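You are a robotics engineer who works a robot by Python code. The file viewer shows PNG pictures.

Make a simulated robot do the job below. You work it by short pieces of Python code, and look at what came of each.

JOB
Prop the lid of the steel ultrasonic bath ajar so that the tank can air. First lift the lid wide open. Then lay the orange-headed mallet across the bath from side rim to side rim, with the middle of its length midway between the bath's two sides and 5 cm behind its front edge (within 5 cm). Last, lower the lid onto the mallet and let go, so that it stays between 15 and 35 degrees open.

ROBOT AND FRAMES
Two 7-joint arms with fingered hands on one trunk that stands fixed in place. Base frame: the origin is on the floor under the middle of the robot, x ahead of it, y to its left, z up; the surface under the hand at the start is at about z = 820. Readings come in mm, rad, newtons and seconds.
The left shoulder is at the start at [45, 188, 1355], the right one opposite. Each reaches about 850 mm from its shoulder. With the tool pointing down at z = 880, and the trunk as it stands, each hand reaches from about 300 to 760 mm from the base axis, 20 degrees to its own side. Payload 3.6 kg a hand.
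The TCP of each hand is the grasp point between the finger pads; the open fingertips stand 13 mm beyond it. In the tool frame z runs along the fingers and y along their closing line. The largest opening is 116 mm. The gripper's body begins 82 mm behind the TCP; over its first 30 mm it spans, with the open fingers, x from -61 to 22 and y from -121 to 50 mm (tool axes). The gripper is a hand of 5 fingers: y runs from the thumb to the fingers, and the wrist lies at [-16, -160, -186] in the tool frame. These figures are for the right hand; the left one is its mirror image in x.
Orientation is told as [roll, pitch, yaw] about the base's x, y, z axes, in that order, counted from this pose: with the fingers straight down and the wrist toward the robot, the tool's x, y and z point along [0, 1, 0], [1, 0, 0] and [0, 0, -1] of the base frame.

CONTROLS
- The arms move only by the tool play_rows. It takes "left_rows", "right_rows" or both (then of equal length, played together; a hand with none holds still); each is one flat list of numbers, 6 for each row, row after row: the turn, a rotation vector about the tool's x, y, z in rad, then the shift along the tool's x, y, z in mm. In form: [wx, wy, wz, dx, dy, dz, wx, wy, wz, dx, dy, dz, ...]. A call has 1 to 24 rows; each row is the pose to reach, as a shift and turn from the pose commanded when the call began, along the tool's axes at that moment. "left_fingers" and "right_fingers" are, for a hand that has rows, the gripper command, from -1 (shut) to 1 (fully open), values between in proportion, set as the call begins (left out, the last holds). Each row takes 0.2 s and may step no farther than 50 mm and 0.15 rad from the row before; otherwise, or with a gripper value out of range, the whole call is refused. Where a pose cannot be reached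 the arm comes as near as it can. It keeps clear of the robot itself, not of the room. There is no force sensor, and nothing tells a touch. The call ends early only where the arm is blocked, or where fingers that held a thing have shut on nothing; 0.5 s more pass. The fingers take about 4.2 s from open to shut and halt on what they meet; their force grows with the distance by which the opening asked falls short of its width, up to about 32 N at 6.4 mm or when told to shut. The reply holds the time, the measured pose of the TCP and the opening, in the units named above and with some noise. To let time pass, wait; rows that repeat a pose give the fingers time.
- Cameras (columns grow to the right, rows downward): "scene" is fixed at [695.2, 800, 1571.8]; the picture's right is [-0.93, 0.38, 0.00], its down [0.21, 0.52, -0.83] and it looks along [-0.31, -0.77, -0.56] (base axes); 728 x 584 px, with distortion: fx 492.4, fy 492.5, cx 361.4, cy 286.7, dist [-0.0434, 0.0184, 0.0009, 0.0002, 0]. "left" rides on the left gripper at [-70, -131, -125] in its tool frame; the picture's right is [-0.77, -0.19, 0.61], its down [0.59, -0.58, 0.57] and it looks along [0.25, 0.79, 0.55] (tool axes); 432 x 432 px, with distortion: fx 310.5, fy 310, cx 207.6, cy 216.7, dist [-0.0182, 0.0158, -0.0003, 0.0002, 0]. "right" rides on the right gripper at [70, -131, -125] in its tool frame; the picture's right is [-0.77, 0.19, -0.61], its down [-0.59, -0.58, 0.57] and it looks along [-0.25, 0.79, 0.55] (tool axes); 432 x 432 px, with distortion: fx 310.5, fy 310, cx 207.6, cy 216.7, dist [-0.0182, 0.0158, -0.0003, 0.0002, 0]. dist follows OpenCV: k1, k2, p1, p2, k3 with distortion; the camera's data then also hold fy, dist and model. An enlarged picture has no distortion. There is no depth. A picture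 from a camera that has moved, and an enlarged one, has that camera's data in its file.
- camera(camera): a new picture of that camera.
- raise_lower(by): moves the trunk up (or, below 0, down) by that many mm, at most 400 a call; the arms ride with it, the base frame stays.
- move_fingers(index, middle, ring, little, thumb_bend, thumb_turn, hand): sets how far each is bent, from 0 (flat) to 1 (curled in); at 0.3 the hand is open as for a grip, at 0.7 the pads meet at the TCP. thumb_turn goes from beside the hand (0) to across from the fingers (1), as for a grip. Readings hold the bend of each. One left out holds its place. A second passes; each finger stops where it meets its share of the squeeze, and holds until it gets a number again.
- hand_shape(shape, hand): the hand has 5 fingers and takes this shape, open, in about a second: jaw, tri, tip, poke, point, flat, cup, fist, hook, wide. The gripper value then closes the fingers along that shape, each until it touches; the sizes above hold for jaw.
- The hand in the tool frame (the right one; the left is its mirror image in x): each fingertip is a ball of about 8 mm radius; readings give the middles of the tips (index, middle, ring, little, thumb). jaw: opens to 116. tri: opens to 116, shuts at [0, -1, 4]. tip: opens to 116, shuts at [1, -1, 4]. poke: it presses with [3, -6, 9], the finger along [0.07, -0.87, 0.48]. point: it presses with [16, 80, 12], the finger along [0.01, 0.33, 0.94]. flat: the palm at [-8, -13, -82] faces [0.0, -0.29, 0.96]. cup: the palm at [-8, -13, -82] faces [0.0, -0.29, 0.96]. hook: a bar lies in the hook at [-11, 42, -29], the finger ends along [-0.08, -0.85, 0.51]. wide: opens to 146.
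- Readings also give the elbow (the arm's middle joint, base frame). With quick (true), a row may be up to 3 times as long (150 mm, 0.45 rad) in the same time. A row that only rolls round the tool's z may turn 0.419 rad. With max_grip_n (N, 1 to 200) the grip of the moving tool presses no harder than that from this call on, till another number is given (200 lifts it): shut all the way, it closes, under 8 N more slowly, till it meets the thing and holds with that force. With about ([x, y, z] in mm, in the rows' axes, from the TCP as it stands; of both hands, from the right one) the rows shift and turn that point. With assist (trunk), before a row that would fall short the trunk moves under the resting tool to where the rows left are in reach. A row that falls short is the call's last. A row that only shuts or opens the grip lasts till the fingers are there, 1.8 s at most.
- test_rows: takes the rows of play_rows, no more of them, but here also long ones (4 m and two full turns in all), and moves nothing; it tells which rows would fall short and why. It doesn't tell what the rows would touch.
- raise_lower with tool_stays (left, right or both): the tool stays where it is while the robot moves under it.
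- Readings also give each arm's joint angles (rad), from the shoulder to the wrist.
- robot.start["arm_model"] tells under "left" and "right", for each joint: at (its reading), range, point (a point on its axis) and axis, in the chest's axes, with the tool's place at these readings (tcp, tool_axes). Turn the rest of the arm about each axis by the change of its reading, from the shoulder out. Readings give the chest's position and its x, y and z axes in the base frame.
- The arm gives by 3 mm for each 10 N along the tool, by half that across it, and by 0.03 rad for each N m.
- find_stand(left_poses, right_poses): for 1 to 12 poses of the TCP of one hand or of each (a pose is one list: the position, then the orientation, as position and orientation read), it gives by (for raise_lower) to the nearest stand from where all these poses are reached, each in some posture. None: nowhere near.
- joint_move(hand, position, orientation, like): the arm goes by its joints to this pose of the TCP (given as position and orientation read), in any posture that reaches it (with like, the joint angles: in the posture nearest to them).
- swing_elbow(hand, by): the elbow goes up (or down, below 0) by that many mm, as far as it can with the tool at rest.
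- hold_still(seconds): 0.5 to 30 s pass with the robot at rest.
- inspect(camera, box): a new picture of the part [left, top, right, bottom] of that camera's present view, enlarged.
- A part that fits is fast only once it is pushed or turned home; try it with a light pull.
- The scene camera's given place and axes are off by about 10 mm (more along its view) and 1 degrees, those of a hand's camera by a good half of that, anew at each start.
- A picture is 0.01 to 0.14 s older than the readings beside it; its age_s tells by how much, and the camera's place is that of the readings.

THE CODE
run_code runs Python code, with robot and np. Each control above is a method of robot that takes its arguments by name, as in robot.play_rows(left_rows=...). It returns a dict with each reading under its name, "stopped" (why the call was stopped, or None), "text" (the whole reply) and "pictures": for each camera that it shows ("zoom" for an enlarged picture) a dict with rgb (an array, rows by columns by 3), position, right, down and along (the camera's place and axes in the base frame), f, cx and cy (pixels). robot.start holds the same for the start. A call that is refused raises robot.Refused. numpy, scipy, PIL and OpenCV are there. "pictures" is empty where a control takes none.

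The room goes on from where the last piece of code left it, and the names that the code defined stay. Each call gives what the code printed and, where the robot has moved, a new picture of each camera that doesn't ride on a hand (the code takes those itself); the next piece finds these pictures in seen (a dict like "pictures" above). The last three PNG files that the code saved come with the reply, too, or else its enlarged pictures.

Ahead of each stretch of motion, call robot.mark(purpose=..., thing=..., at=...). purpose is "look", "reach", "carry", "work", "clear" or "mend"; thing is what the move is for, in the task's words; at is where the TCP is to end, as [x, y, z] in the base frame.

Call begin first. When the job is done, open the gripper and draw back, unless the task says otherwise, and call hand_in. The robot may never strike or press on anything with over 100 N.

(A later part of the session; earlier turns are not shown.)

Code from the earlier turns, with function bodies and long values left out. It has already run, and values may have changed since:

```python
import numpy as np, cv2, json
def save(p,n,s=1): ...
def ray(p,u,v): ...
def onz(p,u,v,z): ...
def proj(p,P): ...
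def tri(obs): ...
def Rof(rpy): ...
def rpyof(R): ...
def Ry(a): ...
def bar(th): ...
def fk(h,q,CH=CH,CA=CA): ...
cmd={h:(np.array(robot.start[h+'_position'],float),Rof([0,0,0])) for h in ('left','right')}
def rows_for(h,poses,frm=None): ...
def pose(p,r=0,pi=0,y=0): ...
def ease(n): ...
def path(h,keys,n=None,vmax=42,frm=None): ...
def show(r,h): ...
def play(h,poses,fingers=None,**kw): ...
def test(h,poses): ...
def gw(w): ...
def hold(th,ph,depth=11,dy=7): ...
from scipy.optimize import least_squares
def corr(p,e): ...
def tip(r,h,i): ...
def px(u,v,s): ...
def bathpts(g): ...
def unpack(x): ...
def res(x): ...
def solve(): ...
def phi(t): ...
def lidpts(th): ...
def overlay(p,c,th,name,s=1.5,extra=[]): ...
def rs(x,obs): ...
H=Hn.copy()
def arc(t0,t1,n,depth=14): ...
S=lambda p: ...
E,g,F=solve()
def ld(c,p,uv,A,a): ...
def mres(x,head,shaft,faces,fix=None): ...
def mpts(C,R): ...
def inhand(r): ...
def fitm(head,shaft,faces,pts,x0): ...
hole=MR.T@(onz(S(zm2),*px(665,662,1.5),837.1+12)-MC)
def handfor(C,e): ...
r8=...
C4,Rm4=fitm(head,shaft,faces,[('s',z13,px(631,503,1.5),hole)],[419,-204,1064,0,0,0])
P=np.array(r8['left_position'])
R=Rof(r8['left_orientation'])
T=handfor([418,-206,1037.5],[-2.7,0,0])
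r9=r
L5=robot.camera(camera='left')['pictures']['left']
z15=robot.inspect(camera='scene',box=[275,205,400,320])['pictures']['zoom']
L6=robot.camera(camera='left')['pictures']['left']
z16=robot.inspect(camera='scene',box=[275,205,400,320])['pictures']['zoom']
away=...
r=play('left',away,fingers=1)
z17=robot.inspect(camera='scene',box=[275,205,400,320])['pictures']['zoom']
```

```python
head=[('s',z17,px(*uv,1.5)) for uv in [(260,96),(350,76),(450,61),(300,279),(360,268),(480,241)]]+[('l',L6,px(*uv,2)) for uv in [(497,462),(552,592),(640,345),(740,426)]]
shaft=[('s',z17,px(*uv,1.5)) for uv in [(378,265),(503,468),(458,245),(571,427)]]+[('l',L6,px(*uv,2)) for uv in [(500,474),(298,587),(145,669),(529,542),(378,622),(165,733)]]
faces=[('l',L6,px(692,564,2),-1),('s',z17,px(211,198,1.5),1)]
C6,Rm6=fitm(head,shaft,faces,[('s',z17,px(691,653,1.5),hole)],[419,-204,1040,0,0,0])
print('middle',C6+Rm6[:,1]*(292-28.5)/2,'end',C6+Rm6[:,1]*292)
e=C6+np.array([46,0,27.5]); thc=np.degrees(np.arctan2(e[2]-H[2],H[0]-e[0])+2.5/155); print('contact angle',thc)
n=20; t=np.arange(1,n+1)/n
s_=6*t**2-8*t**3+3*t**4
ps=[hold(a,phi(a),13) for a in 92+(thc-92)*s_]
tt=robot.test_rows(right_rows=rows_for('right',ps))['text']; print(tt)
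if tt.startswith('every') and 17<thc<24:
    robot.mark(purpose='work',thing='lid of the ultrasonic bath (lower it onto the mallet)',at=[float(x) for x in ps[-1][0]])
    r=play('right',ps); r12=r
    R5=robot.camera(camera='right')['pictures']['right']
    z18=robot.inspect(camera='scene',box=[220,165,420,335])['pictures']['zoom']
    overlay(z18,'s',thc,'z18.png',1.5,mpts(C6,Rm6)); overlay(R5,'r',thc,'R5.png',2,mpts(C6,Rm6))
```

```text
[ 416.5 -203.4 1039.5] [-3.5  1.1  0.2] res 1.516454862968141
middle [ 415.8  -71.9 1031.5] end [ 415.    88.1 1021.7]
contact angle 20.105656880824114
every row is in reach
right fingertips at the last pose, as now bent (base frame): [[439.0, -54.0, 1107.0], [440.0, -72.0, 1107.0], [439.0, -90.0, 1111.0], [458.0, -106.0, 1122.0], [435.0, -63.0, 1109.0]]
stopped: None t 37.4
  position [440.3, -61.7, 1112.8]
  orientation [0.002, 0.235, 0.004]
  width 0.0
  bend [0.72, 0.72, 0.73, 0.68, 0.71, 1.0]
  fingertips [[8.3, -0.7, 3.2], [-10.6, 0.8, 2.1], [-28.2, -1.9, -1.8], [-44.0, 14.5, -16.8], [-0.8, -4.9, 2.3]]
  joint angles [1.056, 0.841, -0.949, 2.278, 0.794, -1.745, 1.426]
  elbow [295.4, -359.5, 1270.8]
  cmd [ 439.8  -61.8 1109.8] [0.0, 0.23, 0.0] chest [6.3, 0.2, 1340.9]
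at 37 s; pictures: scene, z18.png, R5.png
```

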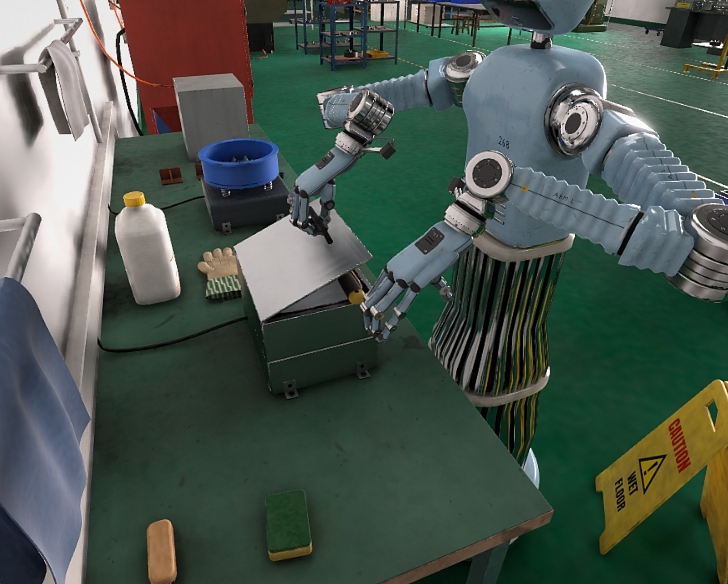

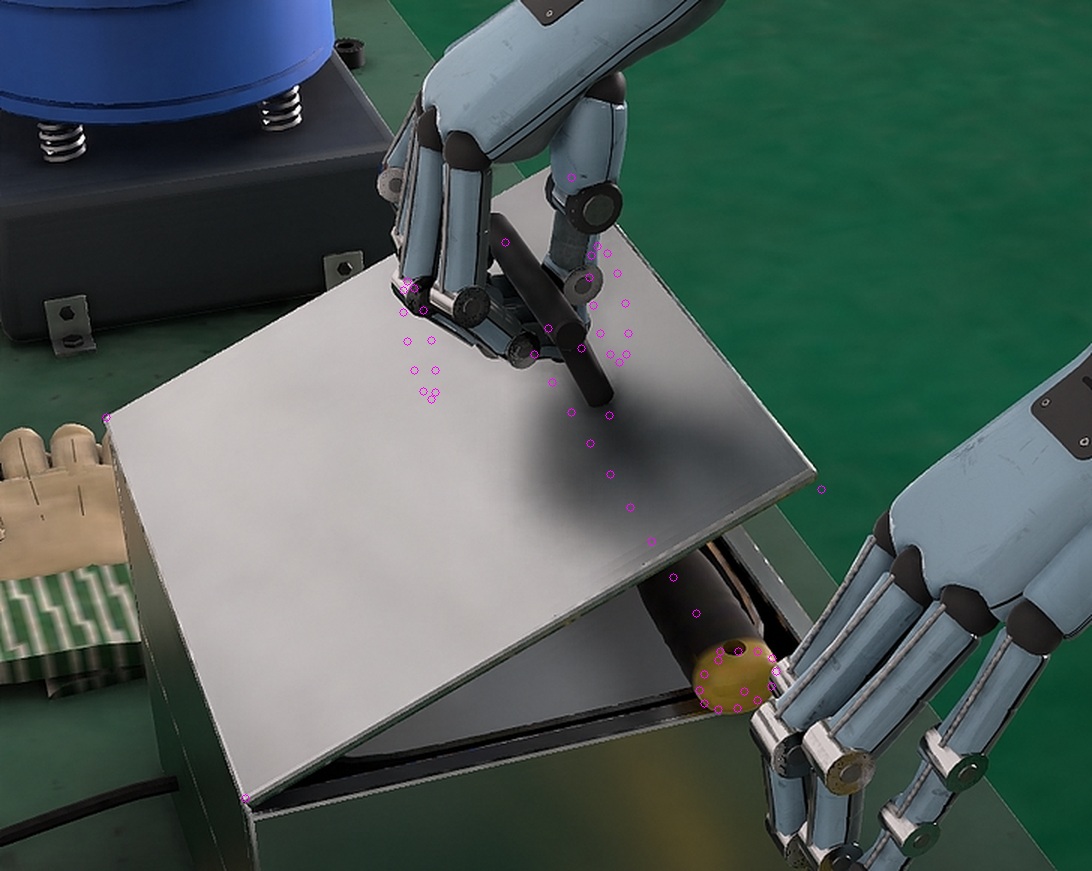

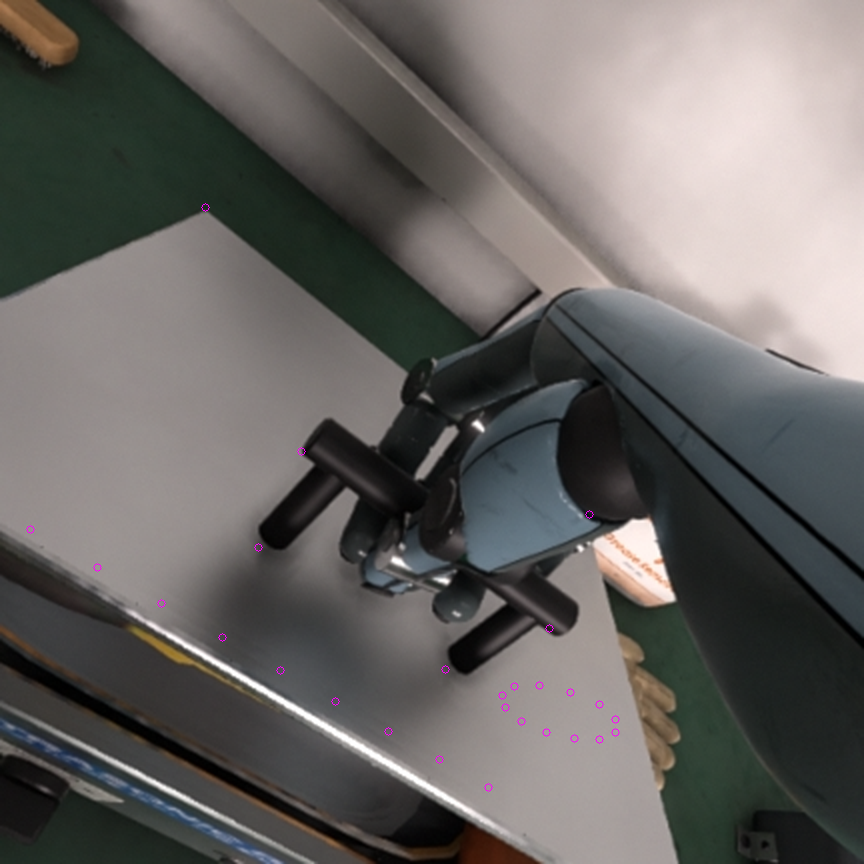

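```python
bp=bathpts(g)
def angle(obs):
    s=least_squares(lambda x:rs([H[0],H[2],x[0]],obs),[20]); return s.x[0],np.abs(s.fun).max()
o=[('s',z18,px(*uv,1.5),n) for n,uv in dict(BL=(571,335),PL=(600,398),FL=(816,470)).items()]+[('r',R5,px(*uv,2),n) for n,uv in dict(BL=(318,438),PL=(274,535),BR=(568,619),PR=(461,659)).items()]
a,_=angle(o); print(a,_)
print('bar in tool',Rof(r12['right_orientation']).T@(bar(a)-r12['right_position']))
z19=robot.inspect(camera='right',box=[130,330,330,432])['pictures']['zoom']; save(z19,'z19.png',2)
z20=robot.inspect(camera='scene',box=[290,240,390,320])['pictures']['zoom']; save(z20,'z20.png',1.3)
```

```text
22.30340122119331 1.5283598624154564
bar in tool [ -7.1   2.7 -17.1]
at 37 s; pictures: z19.png, z20.png
```

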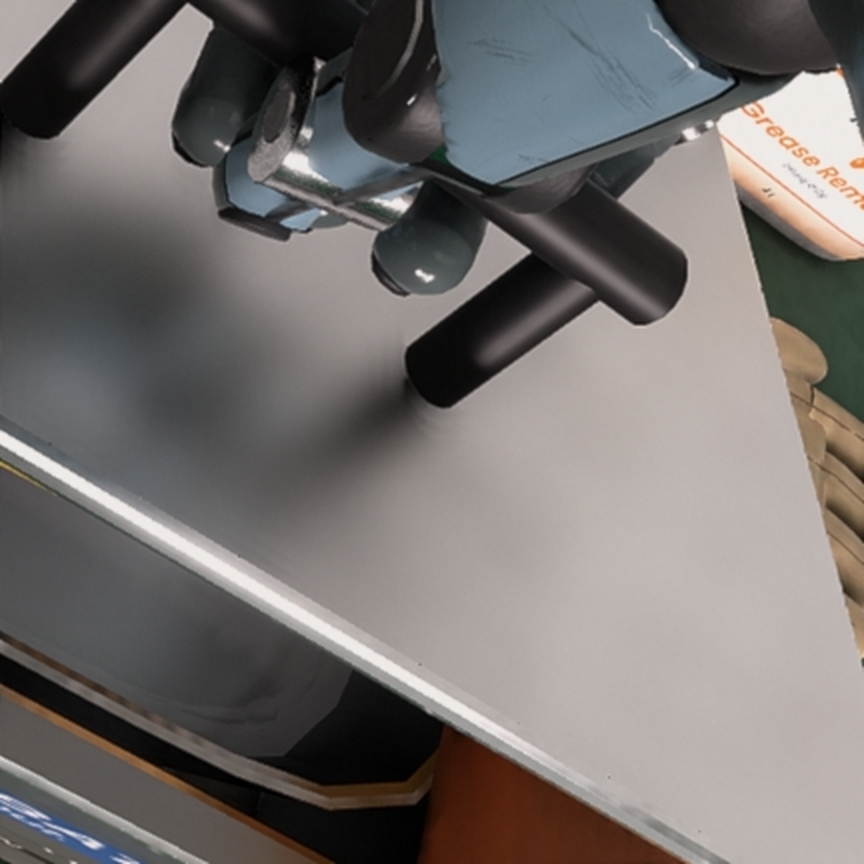

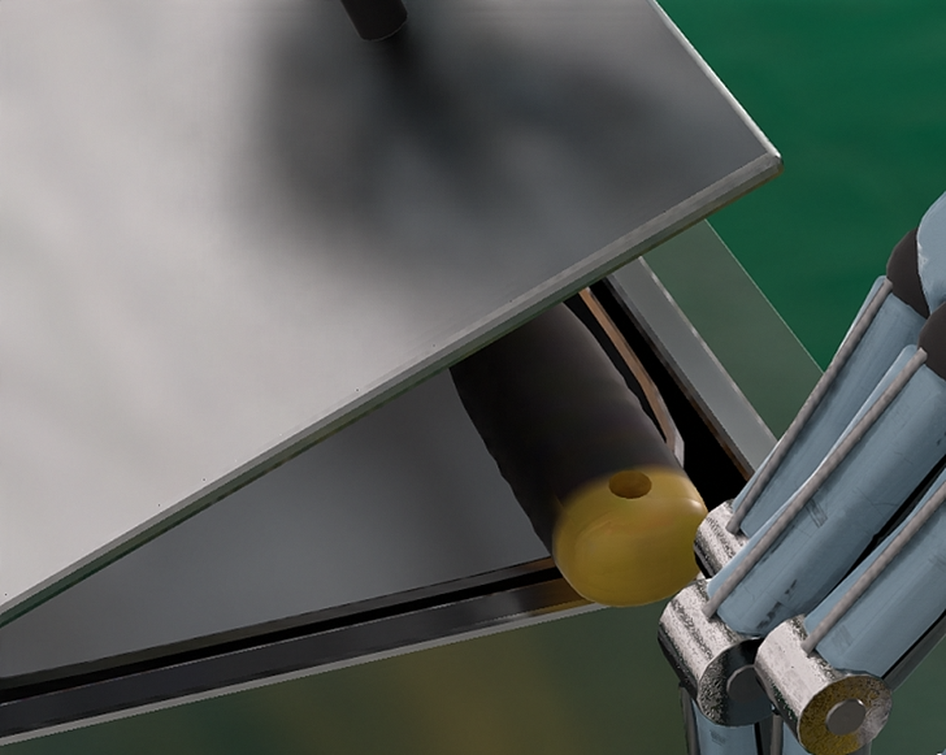

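```python
ps=[hold(a,phi(thc),13) for a in thc+(-2.4)*ease(3)]
r=play('right',ps); r13=r
z21=robot.inspect(camera='scene',box=[220,165,420,335])['pictures']['zoom']
overlay(z21,'s',thc,'z21.png',1.5,mpts(C6,Rm6))
if r['stopped'] is None:
    robot.mark(purpose='clear',thing='handle of the lid of the ultrasonic bath',at=[475,-130,1260])
    r=play('right',[cmd['right']],fingers=gw(42)); r14=r
    z22=robot.inspect(camera='scene',box=[220,165,420,335])['pictures']['zoom']
    overlay(z22,'s',thc,'z22.png',1.5,mpts(C6,Rm6))
    R6=robot.camera(camera='right')['pictures']['right']; overlay(R6,'r',thc,'R6.png',2)
```

```text
stopped: None t 38.5
  position [435.1, -60.9, 1104.0]
  orientation [0.0, 0.235, 0.004]
  width 0.0
  bend [0.72, 0.72, 0.73, 0.68, 0.71, 1.0]
  fingertips [[8.3, -0.7, 3.2], [-10.6, 0.8, 2.1], [-28.2, -1.9, -1.8], [-44.0, 14.5, -16.8], [-0.8, -4.9, 2.3]]
  joint angles [1.042, 0.838, -0.963, 2.29, 0.773, -1.745, 1.436]
  elbow [290.7, -361.1, 1264.8]
  cmd [ 435.5  -61.8 1102.7] [0.0, 0.23, 0.0] chest [6.3, 0.1, 1340.9]
stopped: None t 40.0
  position [435.0, -61.7, 1103.1]
  orientation [0.001, 0.236, -0.002]
  width 40.5
  bend [0.56, 0.56, 0.55, 0.56, 0.56, 1.0]
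  fingertips [[8.5, 28.3, 4.5], [-10.2, 29.3, 3.2], [-27.9, 30.2, -1.1], [-43.6, 32.0, -16.1], [-0.6, -29.6, 3.8]]
  joint angles [1.038, 0.836, -0.965, 2.288, 0.768, -1.747, 1.442]
  elbow [292.6, -358.2, 1262.2]
  cmd [ 435.5  -61.8 1102.7] [0.0, 0.23, 0.0] chest [6.8, 0.1, 1340.8]
at 40 s; pictures: scene, z21.png, z22.png, R6.png
```

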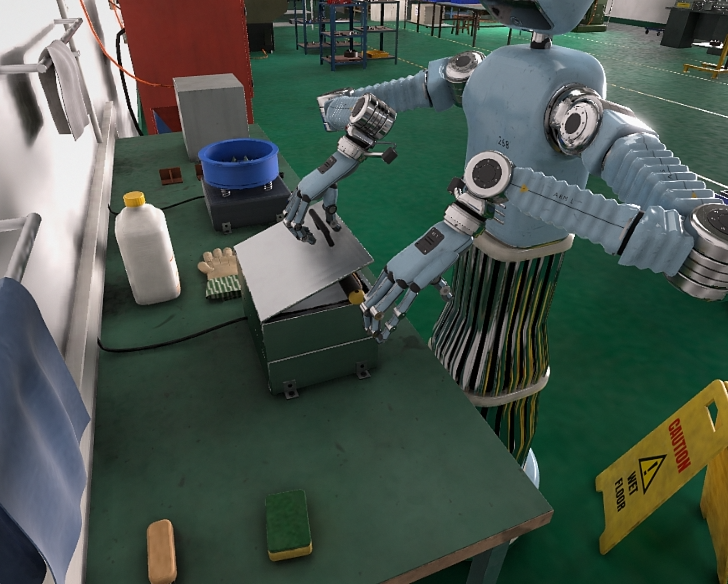

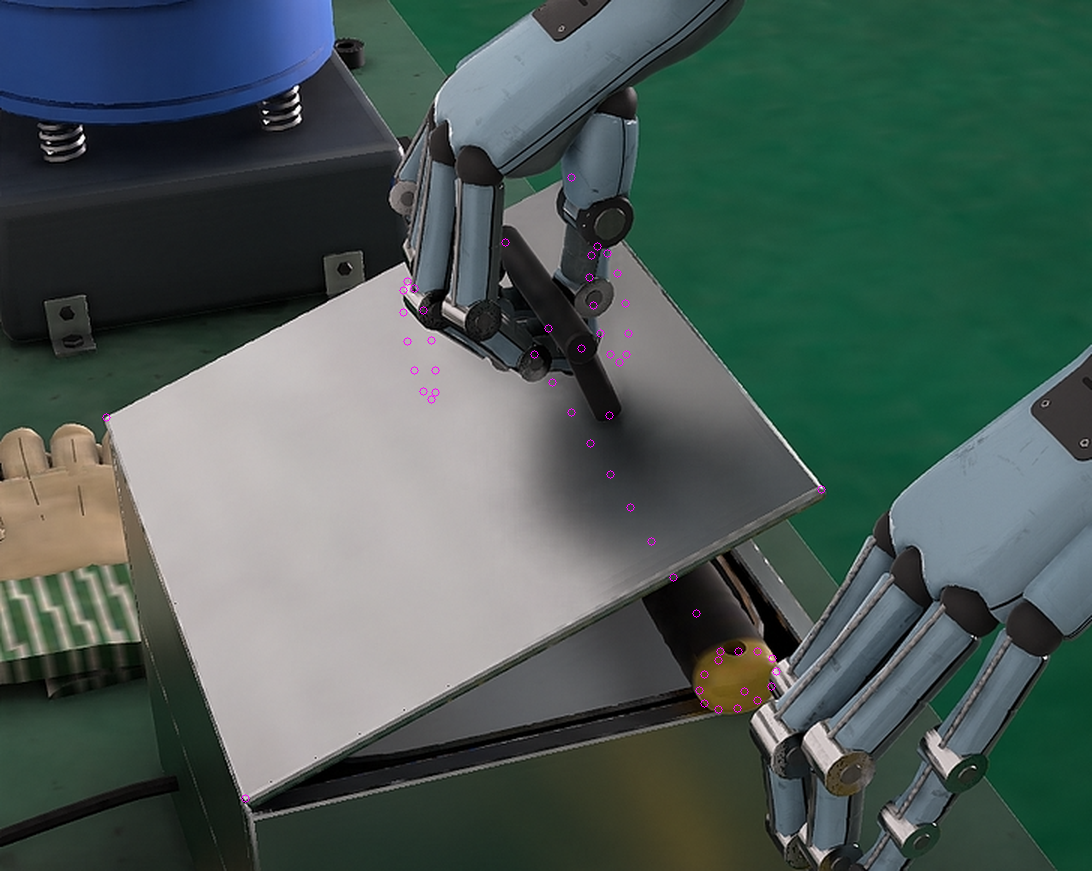

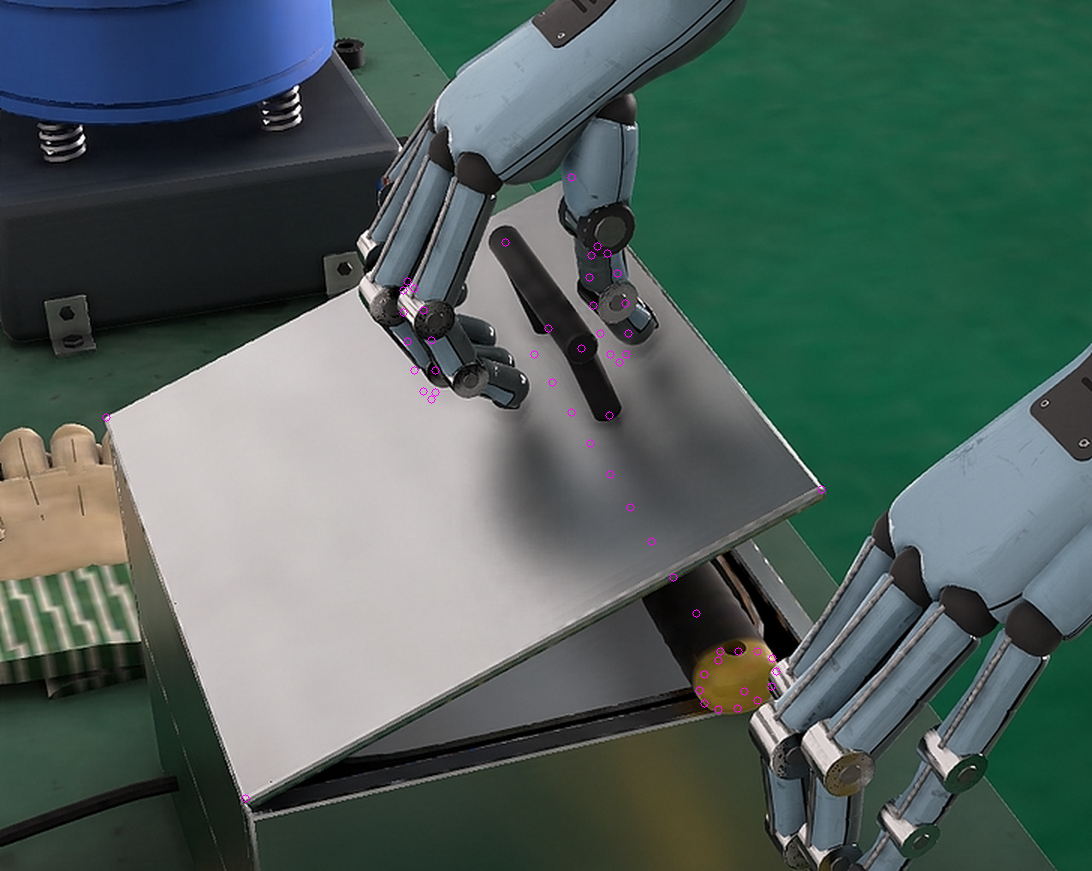

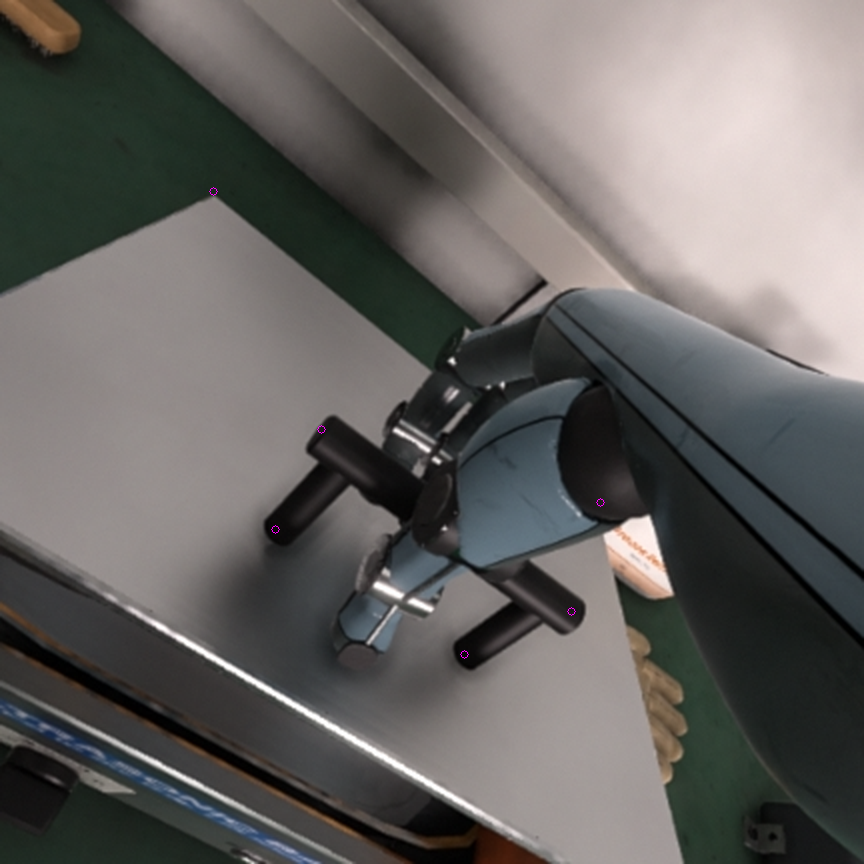

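```python
P,R=cmd['right']
ps=path('right',[(P-R[:,2]*55,R),pose([475,-130,1260],0,10)],n=9)
tt=robot.test_rows(right_rows=rows_for('right',ps))['text']; print(tt)
if tt.startswith('every'):
    r=play('right',ps,fingers=1)
z23=robot.inspect(camera='scene',box=[220,165,420,335])['pictures']['zoom']
overlay(z23,'s',thc,'z23.png',1.5,mpts(C6,Rm6))
L7=robot.camera(camera='left')['pictures']['left']; save(L7,'L7.png',2)
print(angle([('s',z23,px(*uv,1.5),n) for n,uv in dict(BL=(581,348),PL=(608,414),FL=(821,489)).items()]))
```

```text
every row is in reach
right fingertips at the last pose, as now bent (base frame): [[502.0, -121.0, 1250.0], [503.0, -140.0, 1251.0], [505.0, -158.0, 1255.0], [509.0, -173.0, 1270.0], [446.0, -130.0, 1261.0]]
stopped: None t 42.4
  position [473.8, -129.5, 1260.9]
  orientation [-0.003, 0.179, 0.0]
  width 115.8
  bend [0.3, 0.3, 0.3, 0.33, 0.3, 0.98]
  fingertips [[10.0, 64.4, 4.2], [-10.4, 66.1, 4.1], [-27.7, 65.8, 0.2], [-43.0, 63.3, -17.1], [0.3, -66.8, 2.7]]
  joint angles [1.274, 1.107, -0.71, 2.185, 1.176, -1.73, 1.215]
  elbow [275.9, -405.4, 1366.6]
  cmd [ 475. -130. 1260.] [0.0, 0.175, 0.0] chest [6.6, -0.0, 1341.2]
(np.float64(20.159784740204717), np.float64(0.47476022452622146))
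at 42 s; pictures: scene, z23.png, L7.png
```

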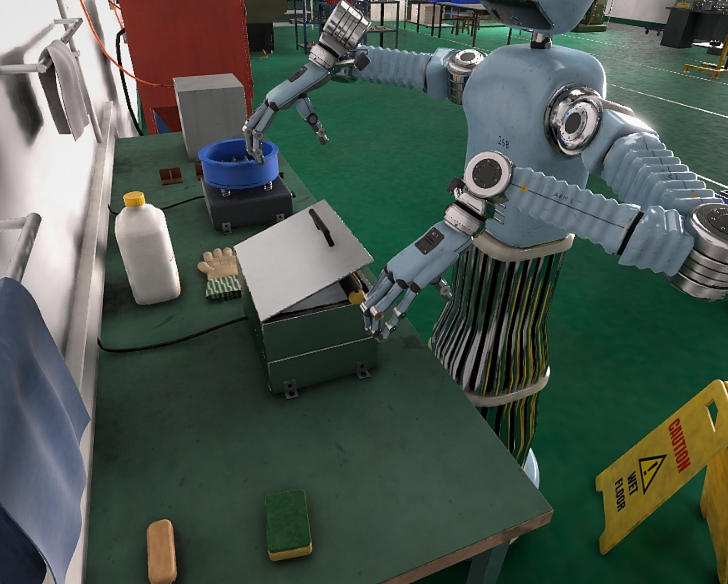

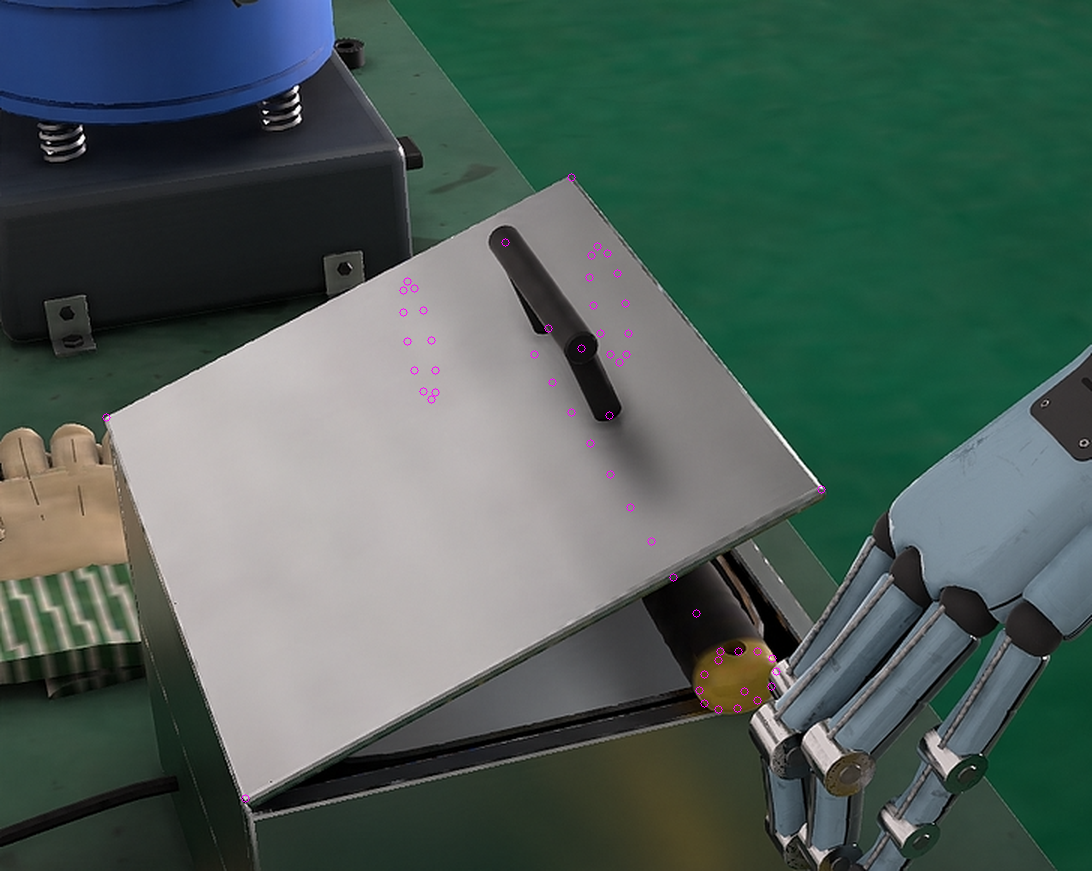

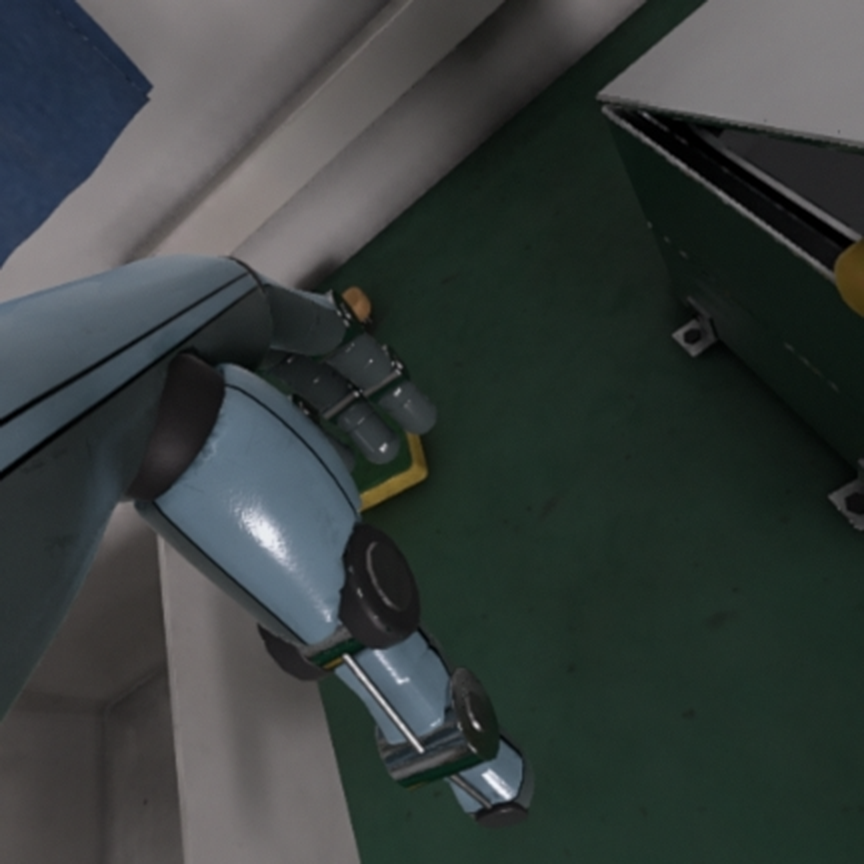

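Request:
hand_in()

```text
Handed in.
```

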